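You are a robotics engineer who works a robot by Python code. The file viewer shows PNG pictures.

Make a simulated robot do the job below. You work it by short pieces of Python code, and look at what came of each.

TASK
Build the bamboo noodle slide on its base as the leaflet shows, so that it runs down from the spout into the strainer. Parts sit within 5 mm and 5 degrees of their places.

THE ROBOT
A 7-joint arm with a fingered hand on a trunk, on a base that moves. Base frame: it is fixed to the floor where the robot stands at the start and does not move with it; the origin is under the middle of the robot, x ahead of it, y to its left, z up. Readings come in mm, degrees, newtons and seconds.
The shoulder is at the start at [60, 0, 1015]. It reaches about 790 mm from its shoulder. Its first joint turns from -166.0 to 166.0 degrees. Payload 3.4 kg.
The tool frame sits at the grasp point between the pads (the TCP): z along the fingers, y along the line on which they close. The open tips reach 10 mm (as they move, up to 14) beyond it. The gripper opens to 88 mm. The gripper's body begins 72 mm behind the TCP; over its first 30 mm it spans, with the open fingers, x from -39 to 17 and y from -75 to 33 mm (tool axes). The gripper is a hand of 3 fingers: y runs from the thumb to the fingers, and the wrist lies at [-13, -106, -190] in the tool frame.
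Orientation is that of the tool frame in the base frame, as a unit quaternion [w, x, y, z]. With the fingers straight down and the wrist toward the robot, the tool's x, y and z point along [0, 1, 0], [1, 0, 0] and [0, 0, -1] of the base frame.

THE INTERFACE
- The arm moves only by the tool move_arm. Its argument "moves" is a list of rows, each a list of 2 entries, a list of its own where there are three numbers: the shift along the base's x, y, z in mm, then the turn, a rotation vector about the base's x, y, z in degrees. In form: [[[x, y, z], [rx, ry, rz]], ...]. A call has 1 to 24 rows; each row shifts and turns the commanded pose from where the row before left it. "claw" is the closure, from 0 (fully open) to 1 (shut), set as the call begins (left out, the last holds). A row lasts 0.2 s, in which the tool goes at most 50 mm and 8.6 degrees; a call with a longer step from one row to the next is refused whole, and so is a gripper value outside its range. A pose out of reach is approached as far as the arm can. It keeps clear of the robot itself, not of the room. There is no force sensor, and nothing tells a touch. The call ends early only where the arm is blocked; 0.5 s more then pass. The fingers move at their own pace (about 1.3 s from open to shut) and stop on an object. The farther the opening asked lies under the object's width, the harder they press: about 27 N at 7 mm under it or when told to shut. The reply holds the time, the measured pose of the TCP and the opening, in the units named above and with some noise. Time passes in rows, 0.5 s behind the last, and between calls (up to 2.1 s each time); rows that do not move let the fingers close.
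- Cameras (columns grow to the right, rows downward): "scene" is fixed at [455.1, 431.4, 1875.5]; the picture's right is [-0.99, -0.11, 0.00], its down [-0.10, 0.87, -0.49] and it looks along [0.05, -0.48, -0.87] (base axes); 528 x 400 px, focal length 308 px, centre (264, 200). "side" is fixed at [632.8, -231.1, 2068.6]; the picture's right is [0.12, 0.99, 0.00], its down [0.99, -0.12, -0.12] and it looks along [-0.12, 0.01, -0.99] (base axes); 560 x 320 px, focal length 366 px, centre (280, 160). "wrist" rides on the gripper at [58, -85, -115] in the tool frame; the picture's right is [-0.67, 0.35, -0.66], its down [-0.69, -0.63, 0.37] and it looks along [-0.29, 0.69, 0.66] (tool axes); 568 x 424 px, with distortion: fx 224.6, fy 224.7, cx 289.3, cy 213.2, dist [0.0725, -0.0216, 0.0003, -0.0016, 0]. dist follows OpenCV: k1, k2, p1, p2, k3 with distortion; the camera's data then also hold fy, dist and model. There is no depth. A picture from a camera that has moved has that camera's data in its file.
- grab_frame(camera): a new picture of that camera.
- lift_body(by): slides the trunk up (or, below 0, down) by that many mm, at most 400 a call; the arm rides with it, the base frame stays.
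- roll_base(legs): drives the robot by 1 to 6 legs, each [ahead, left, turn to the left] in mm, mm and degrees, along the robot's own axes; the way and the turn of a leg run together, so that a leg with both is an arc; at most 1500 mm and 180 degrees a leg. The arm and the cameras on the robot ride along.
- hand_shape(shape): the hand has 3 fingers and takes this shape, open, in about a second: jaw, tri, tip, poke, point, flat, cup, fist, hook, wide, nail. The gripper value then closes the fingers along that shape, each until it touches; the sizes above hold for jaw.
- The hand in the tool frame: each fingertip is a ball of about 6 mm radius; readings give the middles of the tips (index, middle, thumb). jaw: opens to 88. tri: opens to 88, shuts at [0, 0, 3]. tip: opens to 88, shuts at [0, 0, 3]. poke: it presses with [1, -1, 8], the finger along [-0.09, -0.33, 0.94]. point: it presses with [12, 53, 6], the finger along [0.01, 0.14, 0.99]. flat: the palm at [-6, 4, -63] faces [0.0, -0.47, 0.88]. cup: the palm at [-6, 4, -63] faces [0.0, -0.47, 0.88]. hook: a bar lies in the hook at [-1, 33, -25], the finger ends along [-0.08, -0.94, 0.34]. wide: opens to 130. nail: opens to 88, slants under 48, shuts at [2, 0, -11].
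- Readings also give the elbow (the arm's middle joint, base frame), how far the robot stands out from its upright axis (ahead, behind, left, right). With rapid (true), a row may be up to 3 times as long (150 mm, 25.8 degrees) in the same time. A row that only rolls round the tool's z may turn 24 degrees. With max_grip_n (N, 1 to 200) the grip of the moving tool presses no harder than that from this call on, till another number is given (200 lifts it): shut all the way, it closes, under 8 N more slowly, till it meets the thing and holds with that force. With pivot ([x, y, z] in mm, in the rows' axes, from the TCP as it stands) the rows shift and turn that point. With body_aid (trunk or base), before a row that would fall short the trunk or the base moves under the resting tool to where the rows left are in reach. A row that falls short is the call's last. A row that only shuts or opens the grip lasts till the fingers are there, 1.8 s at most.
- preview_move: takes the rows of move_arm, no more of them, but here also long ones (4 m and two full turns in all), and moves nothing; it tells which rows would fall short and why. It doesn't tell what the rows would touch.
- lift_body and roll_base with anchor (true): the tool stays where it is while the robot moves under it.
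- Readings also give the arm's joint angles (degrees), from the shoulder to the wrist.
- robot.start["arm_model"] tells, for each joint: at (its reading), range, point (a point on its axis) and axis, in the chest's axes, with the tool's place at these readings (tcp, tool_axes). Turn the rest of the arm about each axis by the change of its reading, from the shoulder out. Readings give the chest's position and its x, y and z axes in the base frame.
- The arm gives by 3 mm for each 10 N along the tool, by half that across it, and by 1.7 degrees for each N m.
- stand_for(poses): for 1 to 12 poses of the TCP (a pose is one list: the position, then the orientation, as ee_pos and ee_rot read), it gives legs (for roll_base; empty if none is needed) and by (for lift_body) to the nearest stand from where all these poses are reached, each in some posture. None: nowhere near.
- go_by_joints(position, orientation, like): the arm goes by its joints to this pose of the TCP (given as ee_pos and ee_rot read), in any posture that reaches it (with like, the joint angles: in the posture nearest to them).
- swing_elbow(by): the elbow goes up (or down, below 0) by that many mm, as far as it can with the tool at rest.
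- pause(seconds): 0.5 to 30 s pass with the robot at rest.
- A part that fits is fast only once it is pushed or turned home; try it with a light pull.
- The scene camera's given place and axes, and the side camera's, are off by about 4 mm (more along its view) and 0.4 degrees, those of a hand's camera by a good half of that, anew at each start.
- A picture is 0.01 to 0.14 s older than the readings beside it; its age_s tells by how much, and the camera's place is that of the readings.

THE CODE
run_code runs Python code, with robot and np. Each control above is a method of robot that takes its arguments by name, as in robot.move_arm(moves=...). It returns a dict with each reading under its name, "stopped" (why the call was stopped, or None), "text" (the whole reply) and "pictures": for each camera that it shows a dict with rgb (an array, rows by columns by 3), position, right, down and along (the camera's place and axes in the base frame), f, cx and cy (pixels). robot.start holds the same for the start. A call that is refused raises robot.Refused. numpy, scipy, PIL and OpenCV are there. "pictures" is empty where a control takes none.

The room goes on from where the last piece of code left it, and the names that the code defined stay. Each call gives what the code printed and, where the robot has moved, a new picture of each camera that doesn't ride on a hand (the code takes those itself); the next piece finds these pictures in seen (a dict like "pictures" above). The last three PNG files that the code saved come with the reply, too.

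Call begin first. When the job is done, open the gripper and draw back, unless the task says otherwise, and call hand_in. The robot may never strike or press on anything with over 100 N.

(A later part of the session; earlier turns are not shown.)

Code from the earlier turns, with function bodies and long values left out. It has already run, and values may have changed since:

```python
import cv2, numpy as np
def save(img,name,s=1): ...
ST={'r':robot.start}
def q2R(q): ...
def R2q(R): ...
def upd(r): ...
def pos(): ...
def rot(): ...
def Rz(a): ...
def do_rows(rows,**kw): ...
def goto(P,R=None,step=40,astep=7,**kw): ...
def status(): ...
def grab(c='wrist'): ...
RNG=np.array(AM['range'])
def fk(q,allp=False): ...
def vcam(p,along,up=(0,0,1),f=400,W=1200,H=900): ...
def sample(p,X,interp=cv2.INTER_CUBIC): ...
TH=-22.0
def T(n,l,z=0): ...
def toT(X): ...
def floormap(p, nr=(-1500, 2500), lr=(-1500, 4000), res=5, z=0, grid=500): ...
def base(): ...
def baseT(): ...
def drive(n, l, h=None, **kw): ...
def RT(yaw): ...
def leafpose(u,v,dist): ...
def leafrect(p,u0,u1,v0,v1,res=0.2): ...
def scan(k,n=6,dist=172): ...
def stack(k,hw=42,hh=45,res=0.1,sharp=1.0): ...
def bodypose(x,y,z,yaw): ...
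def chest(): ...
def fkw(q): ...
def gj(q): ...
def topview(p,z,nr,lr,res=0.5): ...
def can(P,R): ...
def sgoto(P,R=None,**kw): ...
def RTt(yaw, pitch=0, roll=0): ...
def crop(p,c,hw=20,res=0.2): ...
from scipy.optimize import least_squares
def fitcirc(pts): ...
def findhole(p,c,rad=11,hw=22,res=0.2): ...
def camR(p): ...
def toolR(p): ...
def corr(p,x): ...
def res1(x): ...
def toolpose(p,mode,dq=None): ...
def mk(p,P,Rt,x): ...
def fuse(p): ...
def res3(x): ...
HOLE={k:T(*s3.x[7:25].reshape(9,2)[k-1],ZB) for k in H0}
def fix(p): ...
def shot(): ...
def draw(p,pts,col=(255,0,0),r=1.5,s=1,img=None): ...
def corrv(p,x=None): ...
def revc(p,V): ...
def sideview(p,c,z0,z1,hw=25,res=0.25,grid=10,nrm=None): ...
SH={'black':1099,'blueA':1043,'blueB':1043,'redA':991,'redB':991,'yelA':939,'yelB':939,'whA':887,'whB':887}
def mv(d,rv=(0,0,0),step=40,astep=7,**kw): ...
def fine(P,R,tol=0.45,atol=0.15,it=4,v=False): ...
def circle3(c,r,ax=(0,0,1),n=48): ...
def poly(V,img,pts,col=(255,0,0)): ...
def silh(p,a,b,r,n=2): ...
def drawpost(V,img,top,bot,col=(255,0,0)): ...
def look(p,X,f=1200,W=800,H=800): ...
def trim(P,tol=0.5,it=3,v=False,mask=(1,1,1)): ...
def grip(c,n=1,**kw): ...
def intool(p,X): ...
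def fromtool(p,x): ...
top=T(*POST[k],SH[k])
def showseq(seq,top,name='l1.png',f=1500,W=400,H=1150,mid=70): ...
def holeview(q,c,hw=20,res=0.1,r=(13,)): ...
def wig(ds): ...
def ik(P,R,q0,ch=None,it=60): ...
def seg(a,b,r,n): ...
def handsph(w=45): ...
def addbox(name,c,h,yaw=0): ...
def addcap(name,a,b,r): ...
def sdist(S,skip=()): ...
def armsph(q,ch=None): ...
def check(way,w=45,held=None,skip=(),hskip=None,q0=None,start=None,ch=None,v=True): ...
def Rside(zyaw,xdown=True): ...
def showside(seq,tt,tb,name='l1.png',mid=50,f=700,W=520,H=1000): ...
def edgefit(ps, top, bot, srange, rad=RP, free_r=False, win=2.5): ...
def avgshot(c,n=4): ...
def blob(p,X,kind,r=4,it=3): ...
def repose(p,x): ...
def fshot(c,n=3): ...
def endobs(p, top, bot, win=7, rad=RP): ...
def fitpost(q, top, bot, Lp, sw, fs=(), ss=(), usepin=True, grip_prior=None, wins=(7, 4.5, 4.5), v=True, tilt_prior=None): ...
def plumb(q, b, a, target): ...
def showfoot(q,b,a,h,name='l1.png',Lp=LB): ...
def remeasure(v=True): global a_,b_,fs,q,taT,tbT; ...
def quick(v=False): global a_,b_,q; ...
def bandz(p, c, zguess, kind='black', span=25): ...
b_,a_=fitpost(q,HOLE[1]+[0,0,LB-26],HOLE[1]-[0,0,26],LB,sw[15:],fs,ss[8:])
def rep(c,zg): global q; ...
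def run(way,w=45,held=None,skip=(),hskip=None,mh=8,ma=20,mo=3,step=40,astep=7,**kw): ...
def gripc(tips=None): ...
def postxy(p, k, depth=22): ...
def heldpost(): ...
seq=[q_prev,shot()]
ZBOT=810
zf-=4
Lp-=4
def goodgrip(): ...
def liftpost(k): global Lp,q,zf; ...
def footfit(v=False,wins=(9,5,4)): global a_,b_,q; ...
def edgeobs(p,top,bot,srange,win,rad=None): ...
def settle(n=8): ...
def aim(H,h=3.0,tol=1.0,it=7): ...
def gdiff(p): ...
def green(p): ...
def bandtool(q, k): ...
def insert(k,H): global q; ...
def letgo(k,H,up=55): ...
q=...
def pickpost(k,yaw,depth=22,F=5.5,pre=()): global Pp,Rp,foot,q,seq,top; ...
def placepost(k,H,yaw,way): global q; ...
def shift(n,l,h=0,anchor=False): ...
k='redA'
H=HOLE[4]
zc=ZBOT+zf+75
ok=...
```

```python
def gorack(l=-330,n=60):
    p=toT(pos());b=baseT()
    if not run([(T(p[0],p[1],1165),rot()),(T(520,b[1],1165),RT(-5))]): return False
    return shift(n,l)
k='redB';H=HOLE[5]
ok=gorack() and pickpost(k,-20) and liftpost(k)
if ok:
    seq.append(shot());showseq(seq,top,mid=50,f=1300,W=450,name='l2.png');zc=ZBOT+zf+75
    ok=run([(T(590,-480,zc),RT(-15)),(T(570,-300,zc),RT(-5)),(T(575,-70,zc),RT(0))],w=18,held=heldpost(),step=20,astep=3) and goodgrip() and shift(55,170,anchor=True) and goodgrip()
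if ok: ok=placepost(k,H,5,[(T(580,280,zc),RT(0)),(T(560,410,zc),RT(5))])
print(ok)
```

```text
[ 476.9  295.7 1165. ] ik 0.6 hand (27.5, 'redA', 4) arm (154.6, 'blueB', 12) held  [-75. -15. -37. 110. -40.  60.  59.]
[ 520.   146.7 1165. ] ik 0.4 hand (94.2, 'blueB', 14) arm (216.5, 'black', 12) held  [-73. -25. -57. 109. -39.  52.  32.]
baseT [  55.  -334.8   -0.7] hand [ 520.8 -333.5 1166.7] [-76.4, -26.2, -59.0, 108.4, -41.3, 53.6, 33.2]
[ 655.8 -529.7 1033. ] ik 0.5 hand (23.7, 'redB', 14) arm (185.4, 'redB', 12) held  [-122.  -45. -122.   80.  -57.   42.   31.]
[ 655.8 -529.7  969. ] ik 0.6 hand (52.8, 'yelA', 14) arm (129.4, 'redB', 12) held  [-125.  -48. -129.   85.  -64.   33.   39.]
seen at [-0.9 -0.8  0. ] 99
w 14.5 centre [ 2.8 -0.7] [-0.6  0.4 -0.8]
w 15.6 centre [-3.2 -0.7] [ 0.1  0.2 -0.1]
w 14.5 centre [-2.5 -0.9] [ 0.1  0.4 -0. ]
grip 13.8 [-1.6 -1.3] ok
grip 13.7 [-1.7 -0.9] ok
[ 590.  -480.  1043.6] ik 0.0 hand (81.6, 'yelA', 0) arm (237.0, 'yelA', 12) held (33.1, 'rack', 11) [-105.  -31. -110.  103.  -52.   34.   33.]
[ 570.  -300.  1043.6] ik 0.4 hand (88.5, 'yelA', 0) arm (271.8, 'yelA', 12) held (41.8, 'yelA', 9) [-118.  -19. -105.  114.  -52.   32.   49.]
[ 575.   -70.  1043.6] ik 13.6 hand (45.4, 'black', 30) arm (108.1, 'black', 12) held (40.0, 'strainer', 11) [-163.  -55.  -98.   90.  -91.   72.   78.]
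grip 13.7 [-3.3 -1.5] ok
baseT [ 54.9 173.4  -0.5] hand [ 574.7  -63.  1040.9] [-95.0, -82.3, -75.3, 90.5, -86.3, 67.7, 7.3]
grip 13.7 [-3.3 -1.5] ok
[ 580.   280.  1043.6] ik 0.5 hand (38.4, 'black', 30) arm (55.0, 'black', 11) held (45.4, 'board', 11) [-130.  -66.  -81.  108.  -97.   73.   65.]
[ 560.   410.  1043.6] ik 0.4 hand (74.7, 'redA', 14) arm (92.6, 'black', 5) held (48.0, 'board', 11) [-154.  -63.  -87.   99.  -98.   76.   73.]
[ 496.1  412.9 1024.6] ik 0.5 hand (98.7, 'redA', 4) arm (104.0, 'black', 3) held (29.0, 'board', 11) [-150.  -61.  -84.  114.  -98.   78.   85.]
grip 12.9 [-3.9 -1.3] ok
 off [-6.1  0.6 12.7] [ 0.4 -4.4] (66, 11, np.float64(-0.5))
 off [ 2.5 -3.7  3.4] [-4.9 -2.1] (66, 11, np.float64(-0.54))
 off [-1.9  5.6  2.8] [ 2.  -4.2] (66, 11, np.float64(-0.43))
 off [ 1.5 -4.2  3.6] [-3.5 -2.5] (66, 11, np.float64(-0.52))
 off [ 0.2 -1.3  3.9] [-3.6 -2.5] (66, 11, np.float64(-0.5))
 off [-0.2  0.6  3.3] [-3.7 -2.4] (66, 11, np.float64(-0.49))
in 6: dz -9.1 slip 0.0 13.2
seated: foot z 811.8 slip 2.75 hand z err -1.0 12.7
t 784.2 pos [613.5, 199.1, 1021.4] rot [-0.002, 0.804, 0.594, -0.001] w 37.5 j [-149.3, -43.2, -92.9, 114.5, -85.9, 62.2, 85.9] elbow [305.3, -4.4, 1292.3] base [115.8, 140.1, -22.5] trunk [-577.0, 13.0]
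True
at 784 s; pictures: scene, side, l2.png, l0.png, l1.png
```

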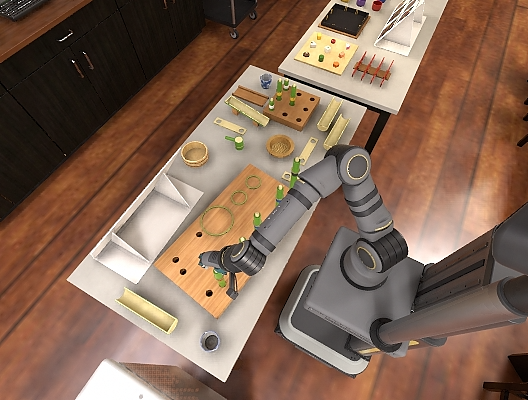

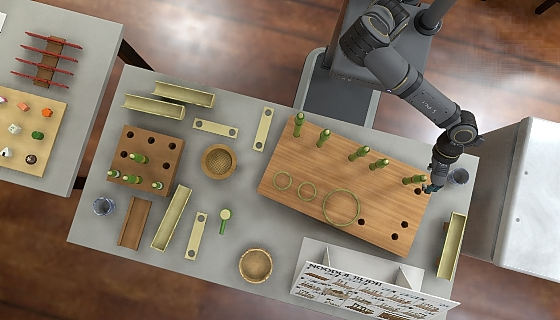

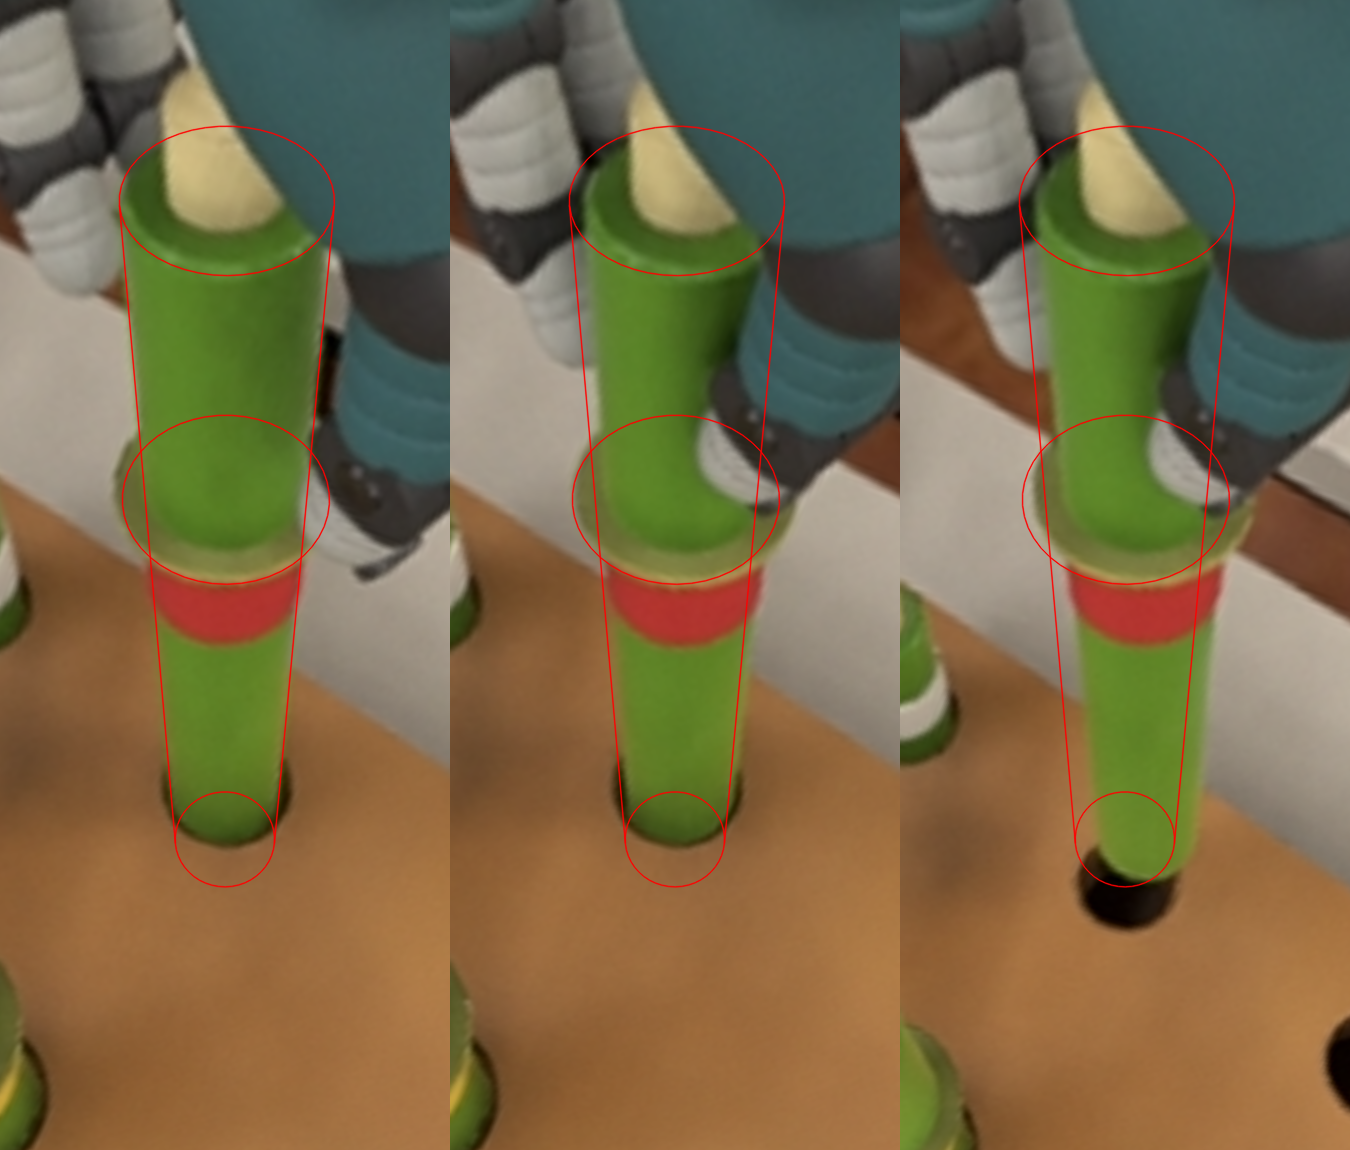

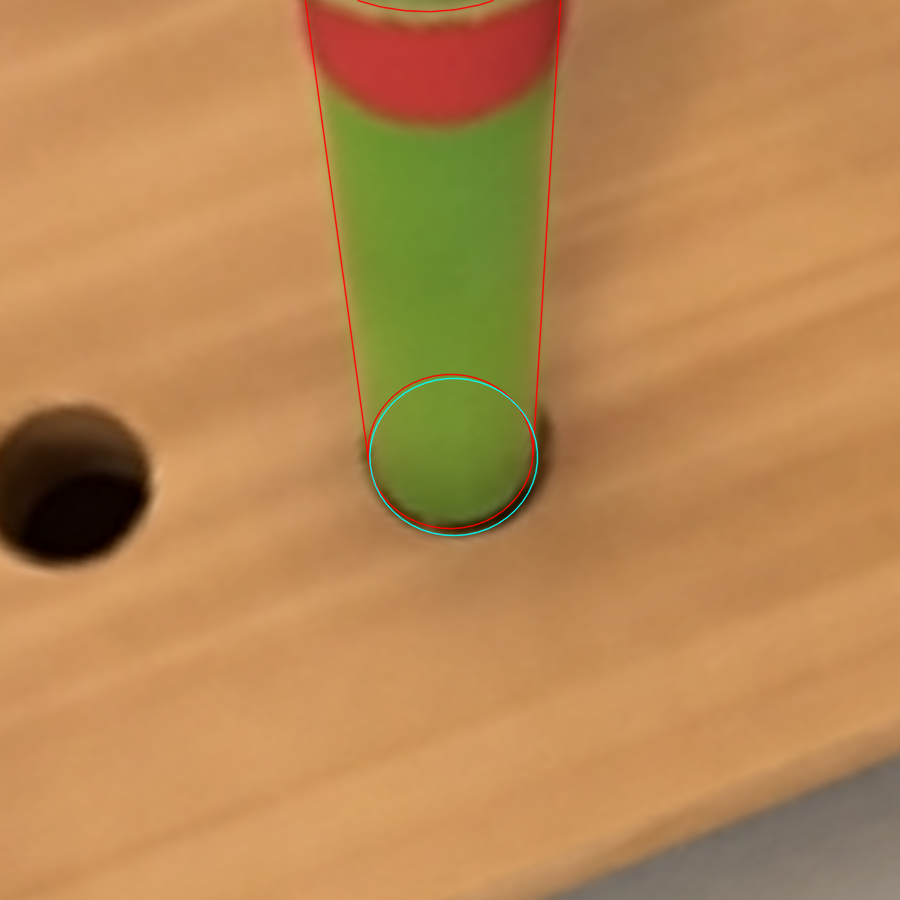

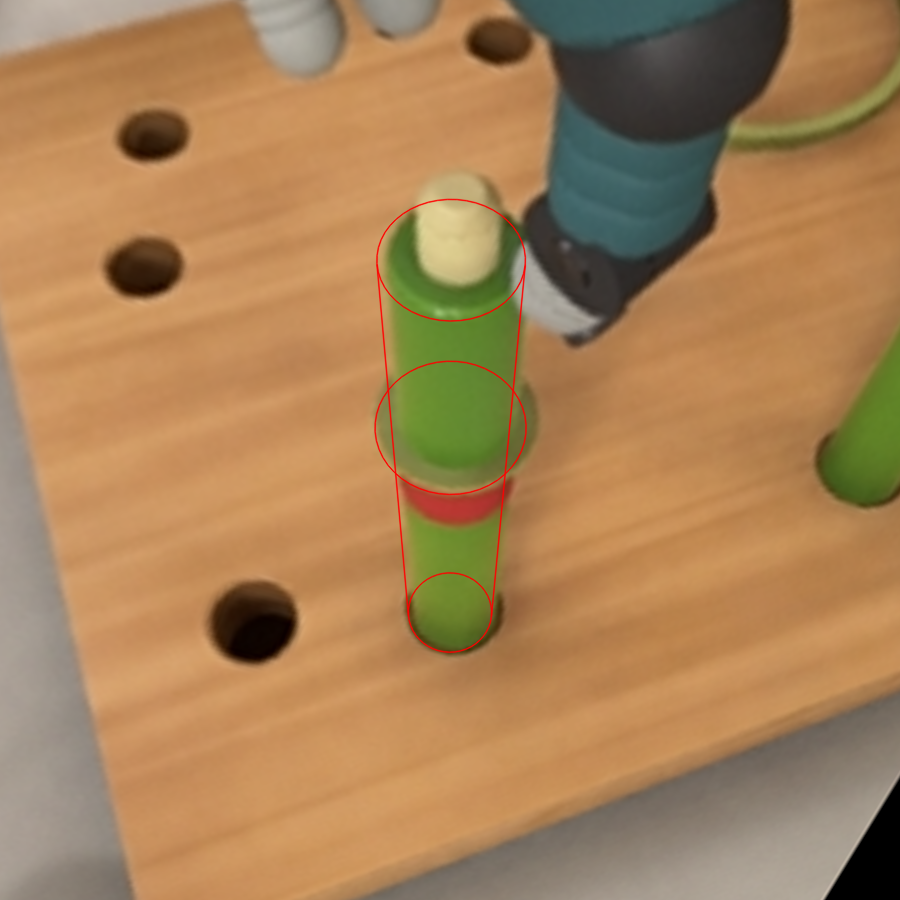

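```python
def ik0(P,R,ch=None,j3=0,guess=None):
    c,A=chest() if ch is None else ch
    Pt=A.T@(np.array(P)-c);Rt=A.T@R.as_matrix();w=Pt+Rt@np.array([-13,-106,-190])
    g=np.array([-np.degrees(np.arctan2(w[1],w[0]-61)),20,100,0,45,0]) if guess is None else np.delete(np.array(guess,float),2)
    def rs(x):
        p,Rm=fk(np.insert(x,2,j3));return np.r_[p-Pt,200*cv2.Rodrigues(Rt@Rm.T)[0].ravel()]
    lo=np.delete(RNG[:,0],2)+1;hi=np.delete(RNG[:,1],2)-1
    s=least_squares(rs,np.clip(g,lo+.1,hi-.1),bounds=(lo,hi));return np.insert(s.x,2,j3),np.linalg.norm(s.fun)
run([(T(496,412,1180),rot())])
shift(-120,170)
run([(T(400,170,1200),RT(0))])
qq,e=ik0(pos(),rot());print(qq,e)
upd(robot.swing_elbow(by=150));status()
try: upd(robot.go_by_joints(position=pos().tolist(),orientation=R2q(rot()),like=qq.tolist()))
except Exception as ex: print(ex)
status()
```

```text
[ 496.  412. 1180.] ik 0.6 hand (26.1, 'redB', 4) arm (181.4, 'blueB', 10) held  [-145.  -38.  -76.   94.  -70.   79.   65.]
baseT [-120.1  169.4   -0.3] hand [ 320.5  411.  1179. ] [-146.3, -38.2, -76.8, 93.5, -70.5, 78.9, 65.4]
[ 400.  170. 1200.] ik 0.5 hand (133.4, 'blueB', 0) arm (276.2, 'black', 10) held  [-115.  -54.  -67.   89.  -74.   79.   37.]
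[ 1.7  1.9  0.  89.6  1.5 51.2 -2.6] 1.2531816668440336e-13
t 791.0 pos [435.0, 9.3, 1201.3] rot [0.001, 0.83, 0.558, -0.001] w 37.6 j [-103.0, -16.0, -91.0, 88.8, -24.6, 54.8, 14.2] elbow [31.8, 103.5, 1353.6] base [-47.8, 202.0, -22.3] trunk [-577.0, 13.0]
t 794.2 pos [433.7, 10.8, 1202.1] rot [0.003, 0.83, 0.557, -0.001] w 37.6 j [-8.4, 2.3, -10.2, 88.8, 1.5, 51.9, -2.2] elbow [46.8, 166.1, 1364.5] base [-47.8, 202.0, -22.3] trunk [-577.0, 13.0]
at 794 s; pictures: scene, side
```

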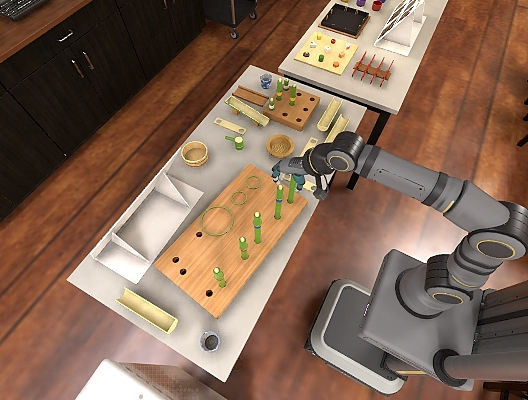

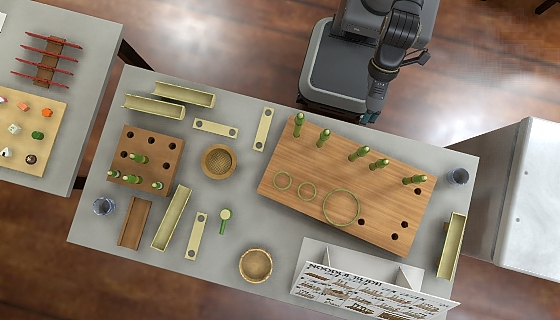

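```python
def elbowup():
    if abs(ST['r']['joint angles'][2])>12 and ST['r']['joint angles'][1]>8:
        upd(robot.swing_elbow(by=60));print('elbow',ST['r']['joint angles'])
def travel(n,l,hn=610,z=1085,yaw=0,held=None,w=45,step=30,**kw):
    # hand behind the row of posts, straight ahead of the base; then roll
    p=toT(pos());b=baseT();way=[(T(p[0],p[1],max(z,p[2])),rot()),(T(hn,b[1],z),RT(yaw))]
    if not run(way,w=w,held=held,step=step,astep=4,**kw): return False
    elbowup()
    c,A=chest();b=baseT();d=T(n-b[0],l-b[1]);H=handsph(w);S=np.vstack([np.c_[pos()+rot().apply(H[:,:3]),H[:,3]],armsph(np.array(ST['r']['joint angles']))]+([np.c_[pos()+rot().apply(held[:,:3]),held[:,3]]] if held is not None else []))
    m=min((sdist(S+np.r_[d*t,0]) for t in np.linspace(0,1,40)),key=lambda x:x[0]);print('roll clearance',m)
    if m[0]<20: print('TOO CLOSE - not rolled');return False
    return shift(n,l)
shift(55,-330)
k='whA';H=HOLE[8]
ok=pickpost(k,-5,depth=17,pre=[(T(650,-330,1100),RT(-5))]) and liftpost(k)
if ok: seq.append(shot());showseq(seq,top,mid=20,f=1300,W=450,H=800,name='l2.png');status()
```

```text
baseT [  55.  -329.2   -0.2] hand [ 576.  -325.4 1202.7] [-8.4, 2.3, -10.2, 88.7, 1.6, 52.0, -2.2]
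[ 650. -330. 1100.] ik 0.3 hand (170.8, 'yelA', 4) arm (307.6, 'trA', 0) held  [ -8.  20. -11.  85.   2.  38.   2.]
[ 725.7 -379.4  929. ] ik 0.4 hand (23.7, 'whA', 14) arm (127.3, 'yelA', 12) held  [ 3. 50. -5. 70.  9. 23. -8.]
[ 725.7 -379.4  870. ] ik 0.3 hand (23.0, 'rack', 0) arm (76.1, 'yelA', 12) held  [ 4. 57. -3. 70. 10. 17. -9.]
seen at [-0.9 -1.3  0. ] 32
w 15.9 centre [ 0.6 -0.8] [ 0.   0.6 -0.3]
grip 16.6 [-2.  -0.7] ok
grip 16.6 [-2.  -0.7] ok
t 811.4 pos [528.0, -623.6, 924.3] rot [0.001, 0.854, 0.521, -0.003] w 16.1 j [3.1, 50.1, -4.7, 70.9, 8.8, 22.3, -7.2] elbow [185.0, -442.9, 1244.8] base [-72.3, -325.6, -22.2] trunk [-577.0, 13.0]
at 811 s; pictures: scene, side, l2.png
```

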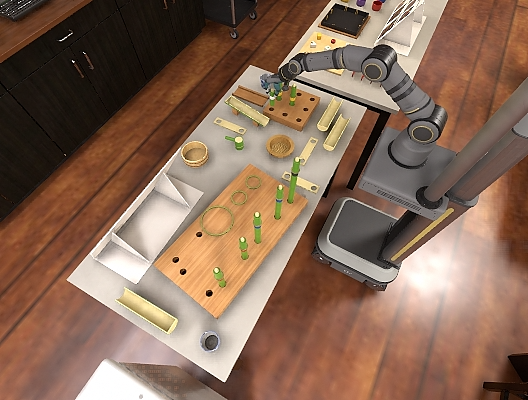

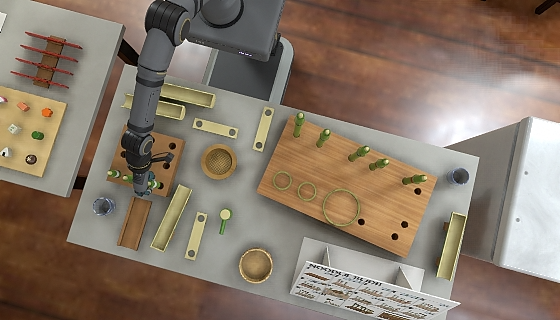

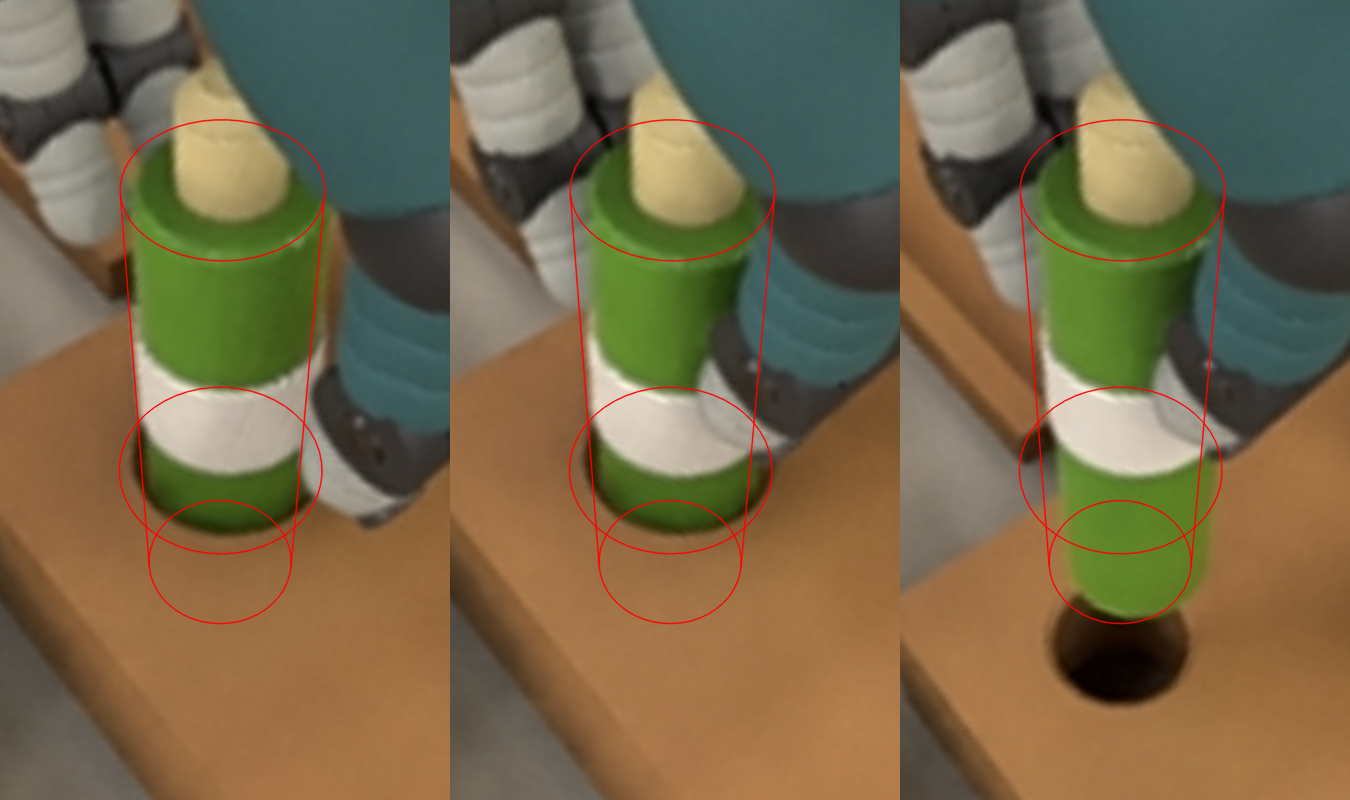

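```python
ok=travel(55,330,held=heldpost(),w=18) and goodgrip()
if ok: ok=placepost(k,H,-9,[(T(670,410,1040),RT(-9))])
print(ok)
```

```text
[ 723.2 -380.4 1085. ] ik 0.4 hand (43.9, 'yelB', 5) arm (138.6, 'yelA', 12) held (44.0, 'rack', 11) [ 2. 40. -7. 58.  7. 45. -5.]
[ 610. -329. 1085.] ik 0.5 hand (134.1, 'yelB', 4) arm (279.0, 'yelA', 12) held (98.0, 'yelB', 11) [-3. 12. -6. 99.  5. 32. -6.]
roll clearance (92.5, 'black', 30)
baseT [ 54.1 334.3  -0.1] hand [ 610.2  336.3 1082.7] [-2.7, 11.8, -5.2, 99.1, 4.5, 32.3, -5.2]
grip 14.0 [-1.5 -0.5] ok
[ 670.  410. 1040.] ik 0.6 hand (109.4, 'leaflet', 8) arm (178.3, 'redB', 12) held (117.3, 'redB', 11) [-19.  29. -12.  85. -10.  32.  26.]
[684.  419.1 925.4] ik 0.3 hand (75.5, 'redB', 27) arm (79.5, 'redB', 12) held (29.0, 'board', 11) [-21.  43. -14.  85. -11.  19.  32.]
grip 16.4 [-1.5 -0.6] ok
 off [-2.4  1.1  9.5] [-0.3 -1.6] (24, 11, np.float64(-0.51))
 off [ 0.3 -1.1  3.7] [-0.7 -1.7] (24, 11, np.float64(-0.48))
 off [ 0.3 -1.1  3.7] [-0.7 -1.7] (24, 11, np.float64(-0.48))
 off [-0.1  2.5  3.6] [ 0.9 -2. ] (24, 11, np.float64(-0.44))
 off [ 0.4 -0.6  4.2] [-1.2 -1.6] (24, 11, np.float64(-0.48))
in 6: dz -9.0 slip -0.25 16.4
seated: foot z 809.8 slip 0.0 hand z err -0.2 15.5
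t 843.7 pos [790.6, 133.1, 921.7] rot [-0.001, 0.871, 0.492, 0.002] w 38.6 j [-21.3, 43.3, -14.7, 84.9, -10.1, 18.1, 31.2] elbow [436.3, 260.3, 1269.6] base [175.3, 289.6, -22.1] trunk [-577.0, 13.0]
True
at 844 s; pictures: scene, side, l0.png, l1.png
```

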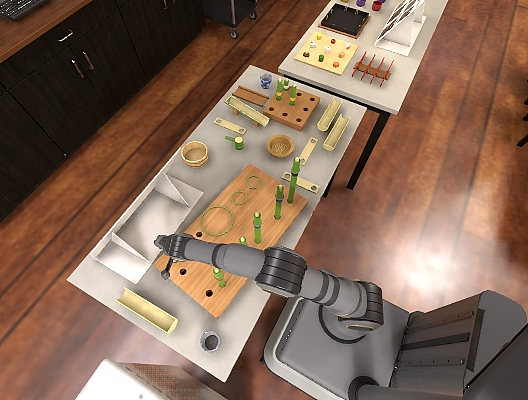

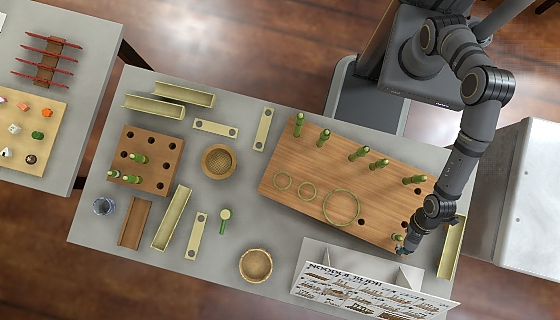

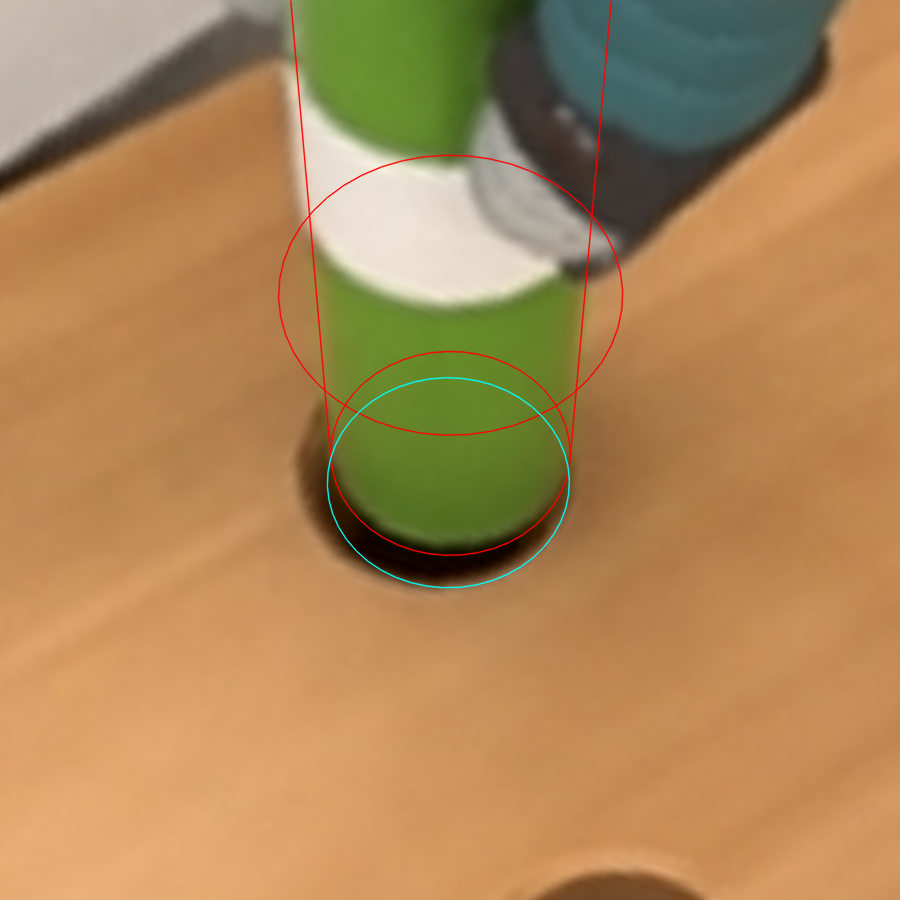

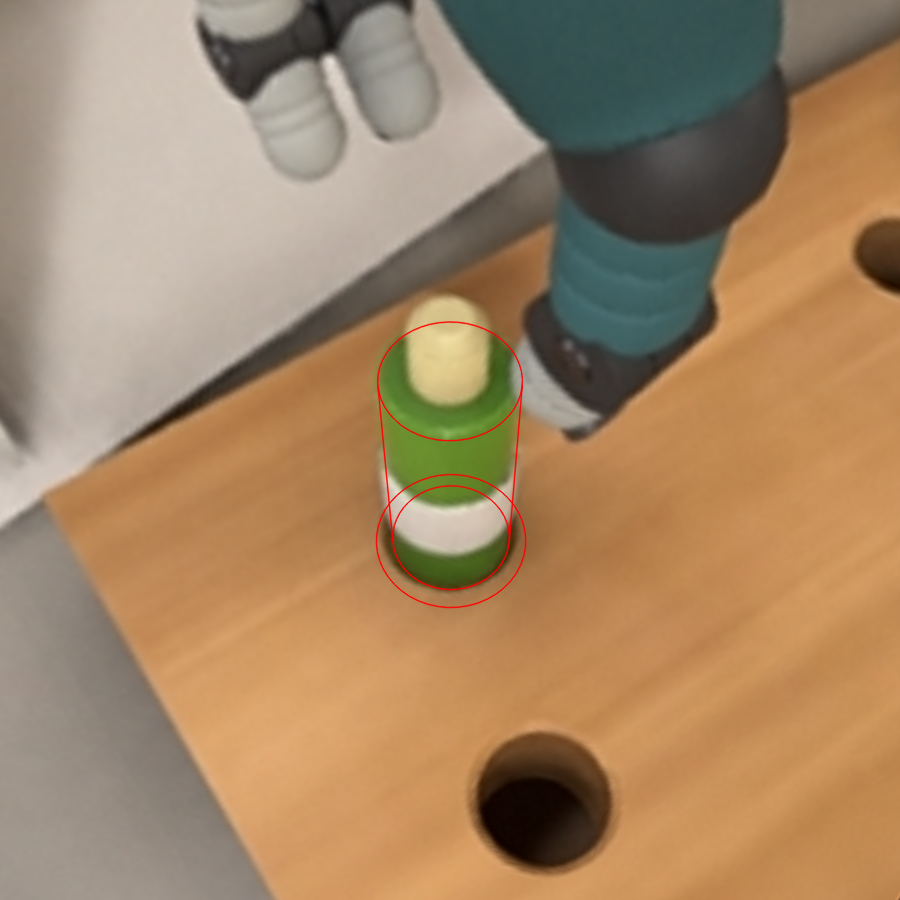

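```python
k='yelA';H=HOLE[7]
ok=travel(55,-370) and pickpost(k,-8) and liftpost(k)
if ok:
    seq.append(shot());showseq(seq,top,mid=30,f=1300,W=450,H=900,name='l2.png')
    ok=travel(55,360,held=heldpost(),w=18) and goodgrip()
if ok: ok=placepost(k,H,-9,[(T(635,440,1050),RT(-9))])
print(ok)
```

```text
[ 683.2  419.6 1085. ] ik 0.4 hand (30.5, 'whA', 0) arm (89.4, 'redB', 12) held  [-19.  29. -12.  75.  -8.  41.  24.]
[ 610.   334.2 1085. ] ik 0.6 hand (102.0, 'leaflet', 8) arm (186.6, 'blueB', 12) held  [-3. 11. -6. 99.  5. 32. -6.]
roll clearance (94.7, 'black', 30)
baseT [  57.1 -376.6    0.1] hand [ 612.8 -376.9 1085.4] [-2.8, 11.6, -5.7, 99.0, 4.8, 32.5, -5.9]
[ 655.7 -454.5  981. ] ik 0.4 hand (23.7, 'yelA', 14) arm (185.2, 'yelA', 12) held  [  6.  30.  -6.  93.  11.  20. -11.]
[ 655.7 -454.5  917. ] ik 0.3 hand (8.8, 'yelB', 8) arm (129.4, 'yelA', 12) held  [  9.  37.  -2.  95.  12.  11. -13.]
seen at [-0.2 -0.8  0. ] 49
w 15.6 centre [-0.4 -0.1] [ 0.1 -0.4 -0.3]
grip 14.7 [-0.2 -0. ] ok
grip 14.7 [-0.2 -0. ] ok
[ 654.4 -455.5 1085. ] ik 0.4 hand (47.6, 'yelB', 0) arm (228.4, 'yelB', 12) held (44.5, 'rack', 11) [ 5. 22. -8. 85.  8. 36. -7.]
[ 610.  -374.2 1085. ] ik 0.3 hand (131.2, 'yelB', 4) arm (307.1, 'trA', 0) held (65.8, 'yelB', 11) [ -2.  11.  -5. 100.   4.  32.  -5.]
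roll clearance (92.9, 'black', 30)
baseT [ 55.2 358.6   0.4] hand [ 607.1  359.3 1084.9] [-1.8, 11.4, -4.7, 99.5, 4.3, 32.0, -5.4]
grip 13.4 [ 0.3 -0.8] ok
[ 635.  440. 1050.] ik 0.6 hand (109.5, 'redB', 14) arm (182.9, 'redB', 12) held (57.0, 'whA', 11) [-20.  21. -11.  94. -16.  32.  32.]
[637.1 441.6 972.4] ik 0.3 hand (64.2, 'whA', 4) arm (108.0, 'redB', 12) held (26.1, 'whA', 10) [-23.  29. -14.  98. -19.  20.  37.]
grip 13.4 [ 0.3 -0.8] ok
 off [ 1.6  3.8 12.7] [ 1.3 -0.8] (30, 11, np.float64(-0.57))
 off [-1.   0.2  2.2] [ 1.1 -0.6] (30, 11, np.float64(-0.57))
in 6: dz -8.4 slip -0.25 15.1
seated: foot z 812.9 slip 3.25 hand z err -0.4 16.2
t 891.2 pos [753.8, 170.7, 968.8] rot [-0.001, 0.871, 0.492, 0.001] w 38.0 j [-23.0, 29.1, -14.6, 98.3, -17.4, 19.4, 36.7] elbow [395.8, 287.7, 1313.9] base [185.4, 311.6, -21.6] trunk [-577.0, 13.0]
True
at 891 s; pictures: scene, side, l2.png, l0.png, l1.png
```

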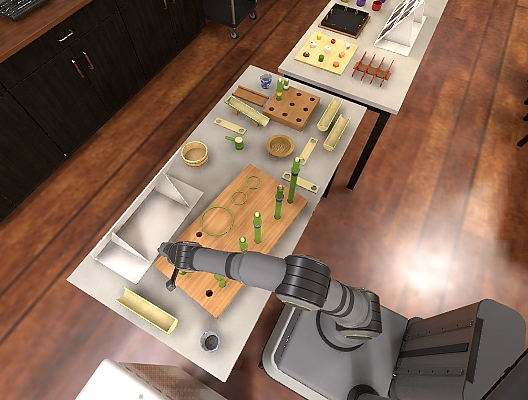

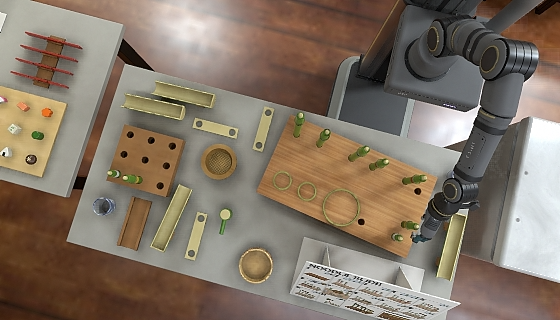

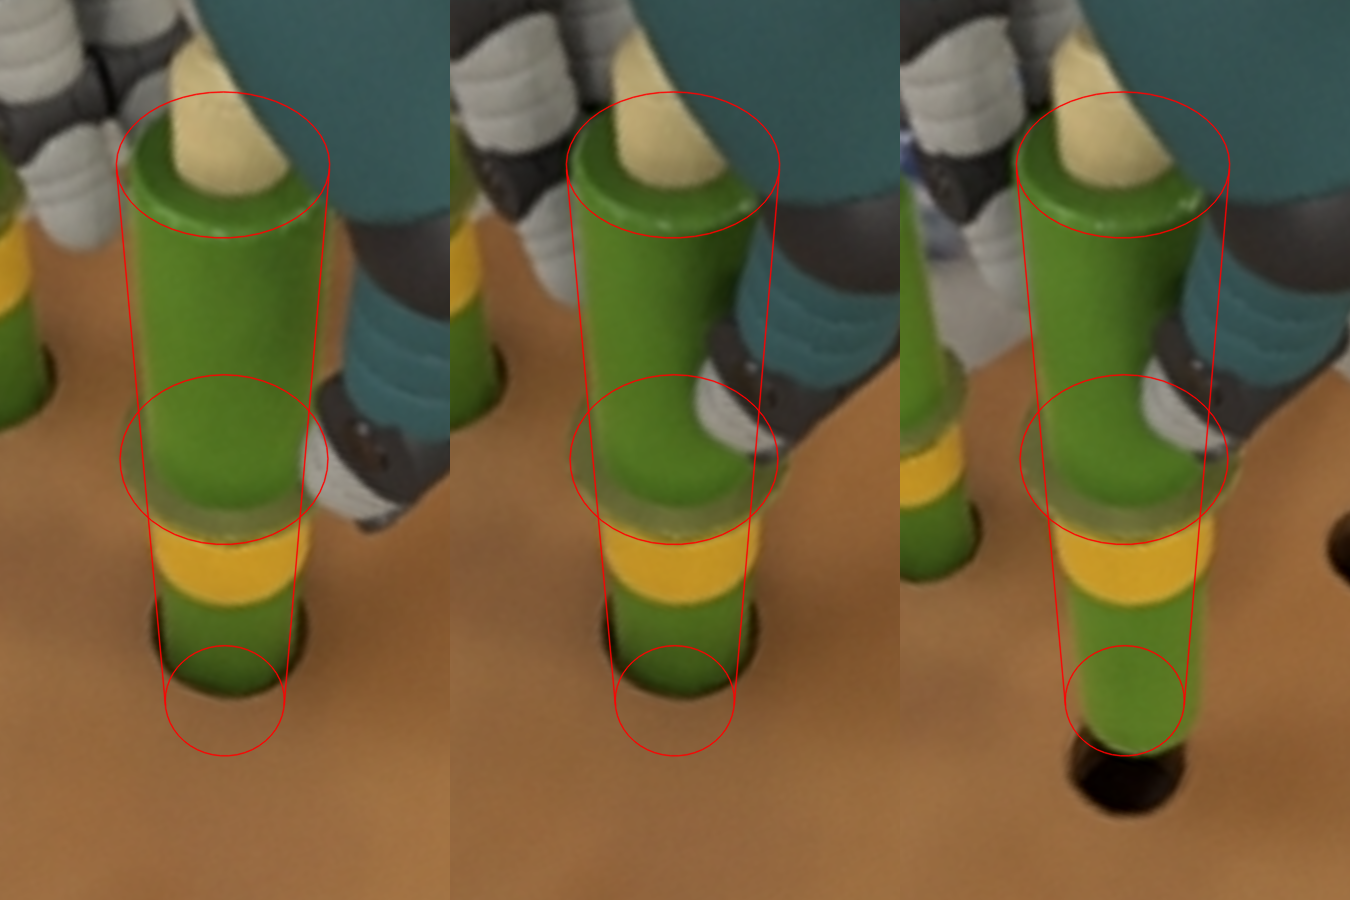

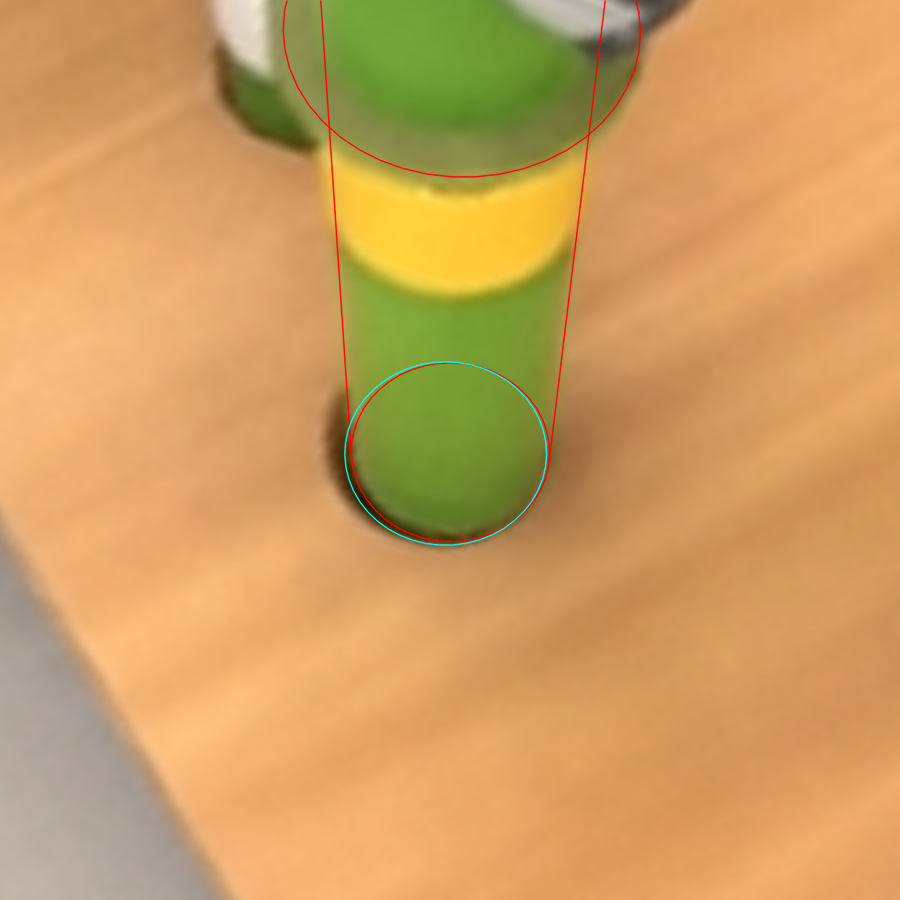

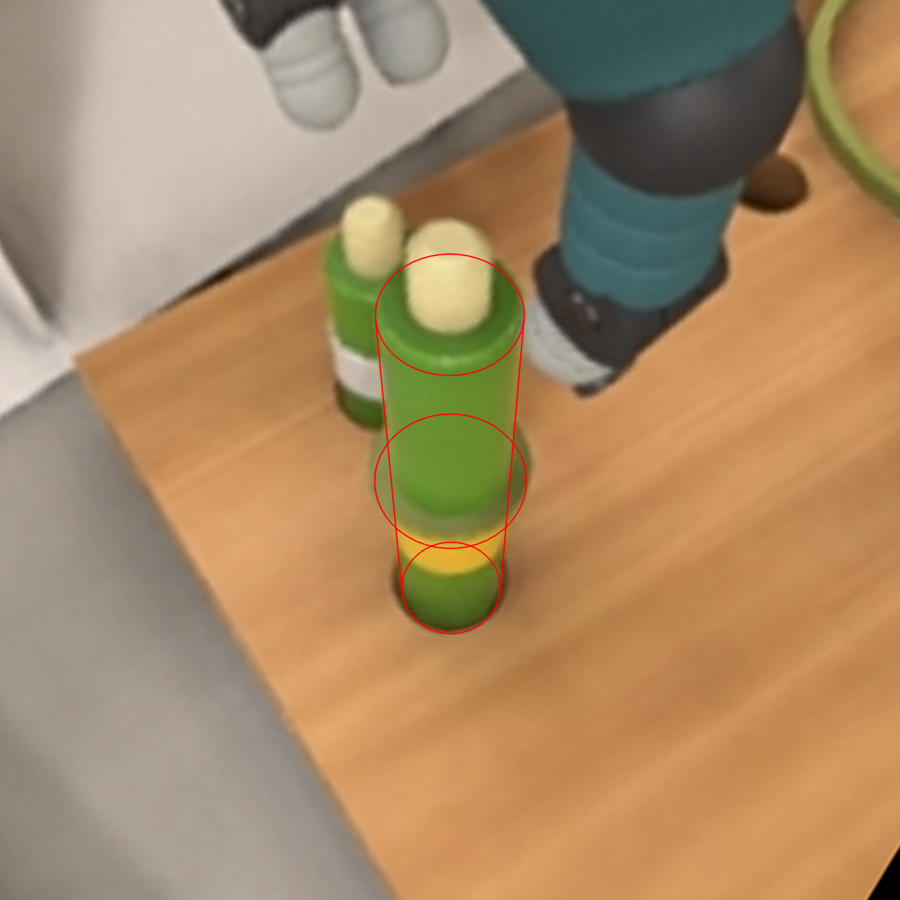

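```python
Hs=handsph(38)
for yaw in (-40,-25,-9,10):
    for dep in (12,17):
        P_=HOLE[6]+[0,0,939-836-dep];print(yaw,dep,sdist(np.c_[P_+RT(yaw).apply(Hs[:,:3]),Hs[:,3]]),RT(yaw).inv().apply(HOLE[5]+[0,0,1005-836]-P_))
k='yelB';H=HOLE[6]
ok=travel(60,-380) and pickpost(k,-8,depth=12) and liftpost(k)
if ok:
    seq.append(shot());showseq(seq,top,mid=30,f=1300,W=450,H=900,name='l2.png')
```

```text
-40 12 (3.0, 'redB', 22) [-50.4  13.  -78. ]
-40 17 (0.9, 'redB', 22) [-50.4  13.  -83. ]
-25 12 (4.9, 'redB', 22) [-52.1  -0.5 -78. ]
-25 17 (2.9, 'redB', 22) [-52.1  -0.5 -83. ]
-9 12 (3.2, 'redB', 23) [-49.9 -14.8 -78. ]
-9 17 (0.9, 'redB', 23) [-49.9 -14.8 -83. ]
10 12 (-2.3, 'redB', 24) [-42.4 -30.3 -78. ]
10 17 (-5.1, 'redB', 24) [-42.4 -30.3 -83. ]
[ 635.   440.6 1085. ] ik 0.4 hand (25.9, 'yelA', 0) arm (119.8, 'redB', 12) held  [-20.  19. -11.  90. -14.  37.  29.]
[ 610.   358.4 1085. ] ik 0.0 hand (109.5, 'redB', 14) arm (197.4, 'blueB', 12) held  [-3. 11. -6. 99.  5. 32. -5.]
roll clearance (94.1, 'blueB', 18)
baseT [  60.  -373.8    0.5] hand [ 615.6 -376.  1086.8] [-1.9, 11.9, -5.2, 98.5, 5.0, 32.8, -5.9]
[ 725.7 -454.5  981. ] ik 0.6 hand (23.7, 'yelB', 14) arm (185.2, 'yelB', 12) held  [ 5. 44. -6. 70. 10. 29. -7.]
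[ 725.7 -454.5  927. ] ik 0.4 hand (53.8, 'whB', 4) arm (137.9, 'yelB', 12) held  [ 6. 49. -5. 72. 10. 22. -8.]
seen at [-0.2 -0.5  0. ] 48
w 13.2 centre [-2.8 -1.7] [-0.6  0.5 -0.1]
grip 13.9 [-2.8 -1.5] ok
grip 13.5 [-1.9 -2.3] ok
at 912 s; pictures: scene, side, l2.png
```

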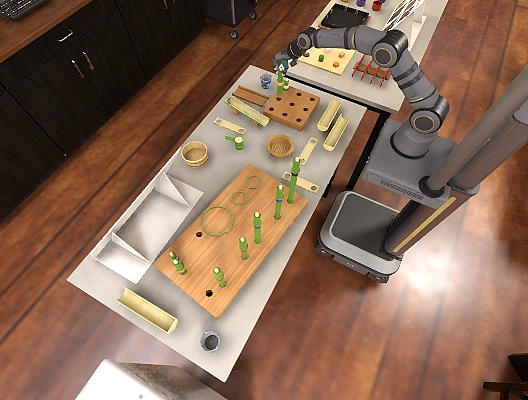

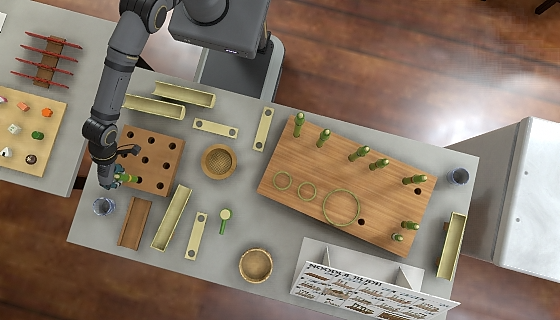

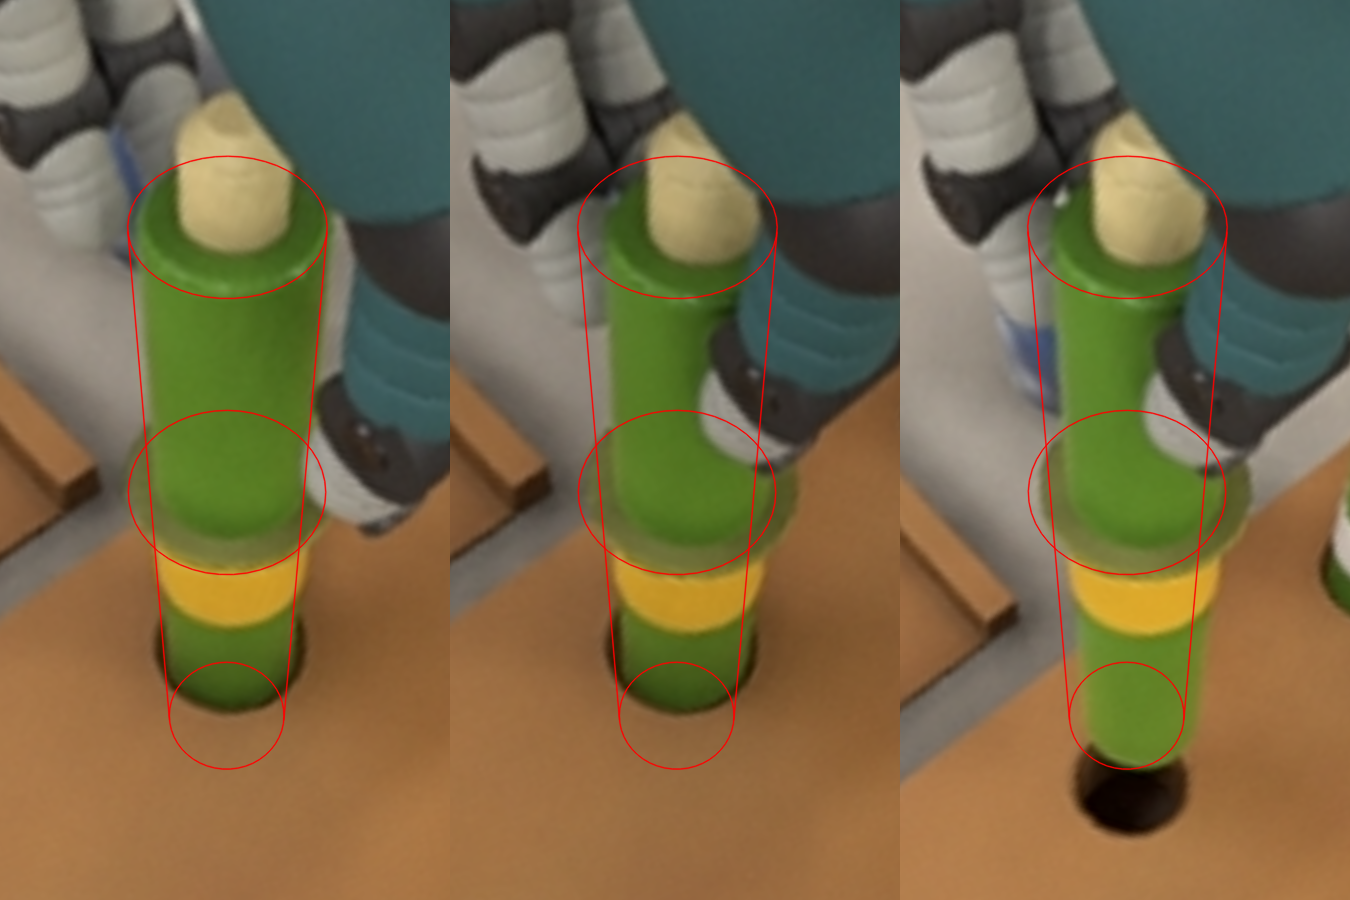

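```python
ok=travel(20,400,held=heldpost(),w=18) and goodgrip()
if ok: ok=placepost(k,H,-25,[(T(545,480,1060),RT(-25))])
print(ok)
```

```text
[ 725.8 -456.  1085. ] ik 0.5 hand (102.3, 'whB', 4) arm (260.1, 'whB', 12) held (46.1, 'rack', 11) [ 6. 39. -7. 59.  8. 45. -5.]
[ 610.  -373.7 1085. ] ik 0.6 hand (182.2, 'whB', 4) arm (305.0, 'trA', 0) held (95.1, 'whB', 11) [ -3.  10.  -6. 101.   4.  32.  -5.]
roll clearance (49.0, 'redB', 57)
baseT [ 14.1 385.8   1. ] hand [ 567.   390.2 1085.4] [-2.8, 10.5, -5.5, 100.5, 3.3, 32.0, -4.0]
grip 13.9 [-2.7 -1.8] ok
[ 545.  480. 1060.] ik 0.1 hand (70.2, 'redB', 14) arm (207.6, 'redB', 12) held (37.5, 'redB', 11) [-29.  13. -12. 102. -34.  42.  65.]
[519.  459.8 983.1] ik 0.0 hand (25.7, 'redB', 4) arm (144.9, 'redB', 12) held (26.1, 'redB', 1) [-31.  15. -16. 116. -46.  29.  79.]
grip 14.0 [-2.9 -1.7] ok
 off [-3.3 -1.2 12.3] [-3.3 -0.8] (30, 11, np.float64(-0.46))
 off [ 0.4 -0.3  3.3] [-3.3 -0.5] (30, 11, np.float64(-0.48))
in 6: dz -9.2 slip 0.0 13.6
seated: foot z 809.0 slip 0.0 hand z err -1.0 13.6
t 939.3 pos [654.6, 232.6, 981.0] rot [-0.001, 0.93, 0.368, 0.001] w 36.9 j [-30.6, 15.4, -15.6, 115.7, -45.5, 28.3, 79.1] elbow [315.0, 337.6, 1342.8] base [157.5, 352.2, -21.0] trunk [-577.0, 13.0]
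True
at 939 s; pictures: scene, side, l0.png, l1.png
```

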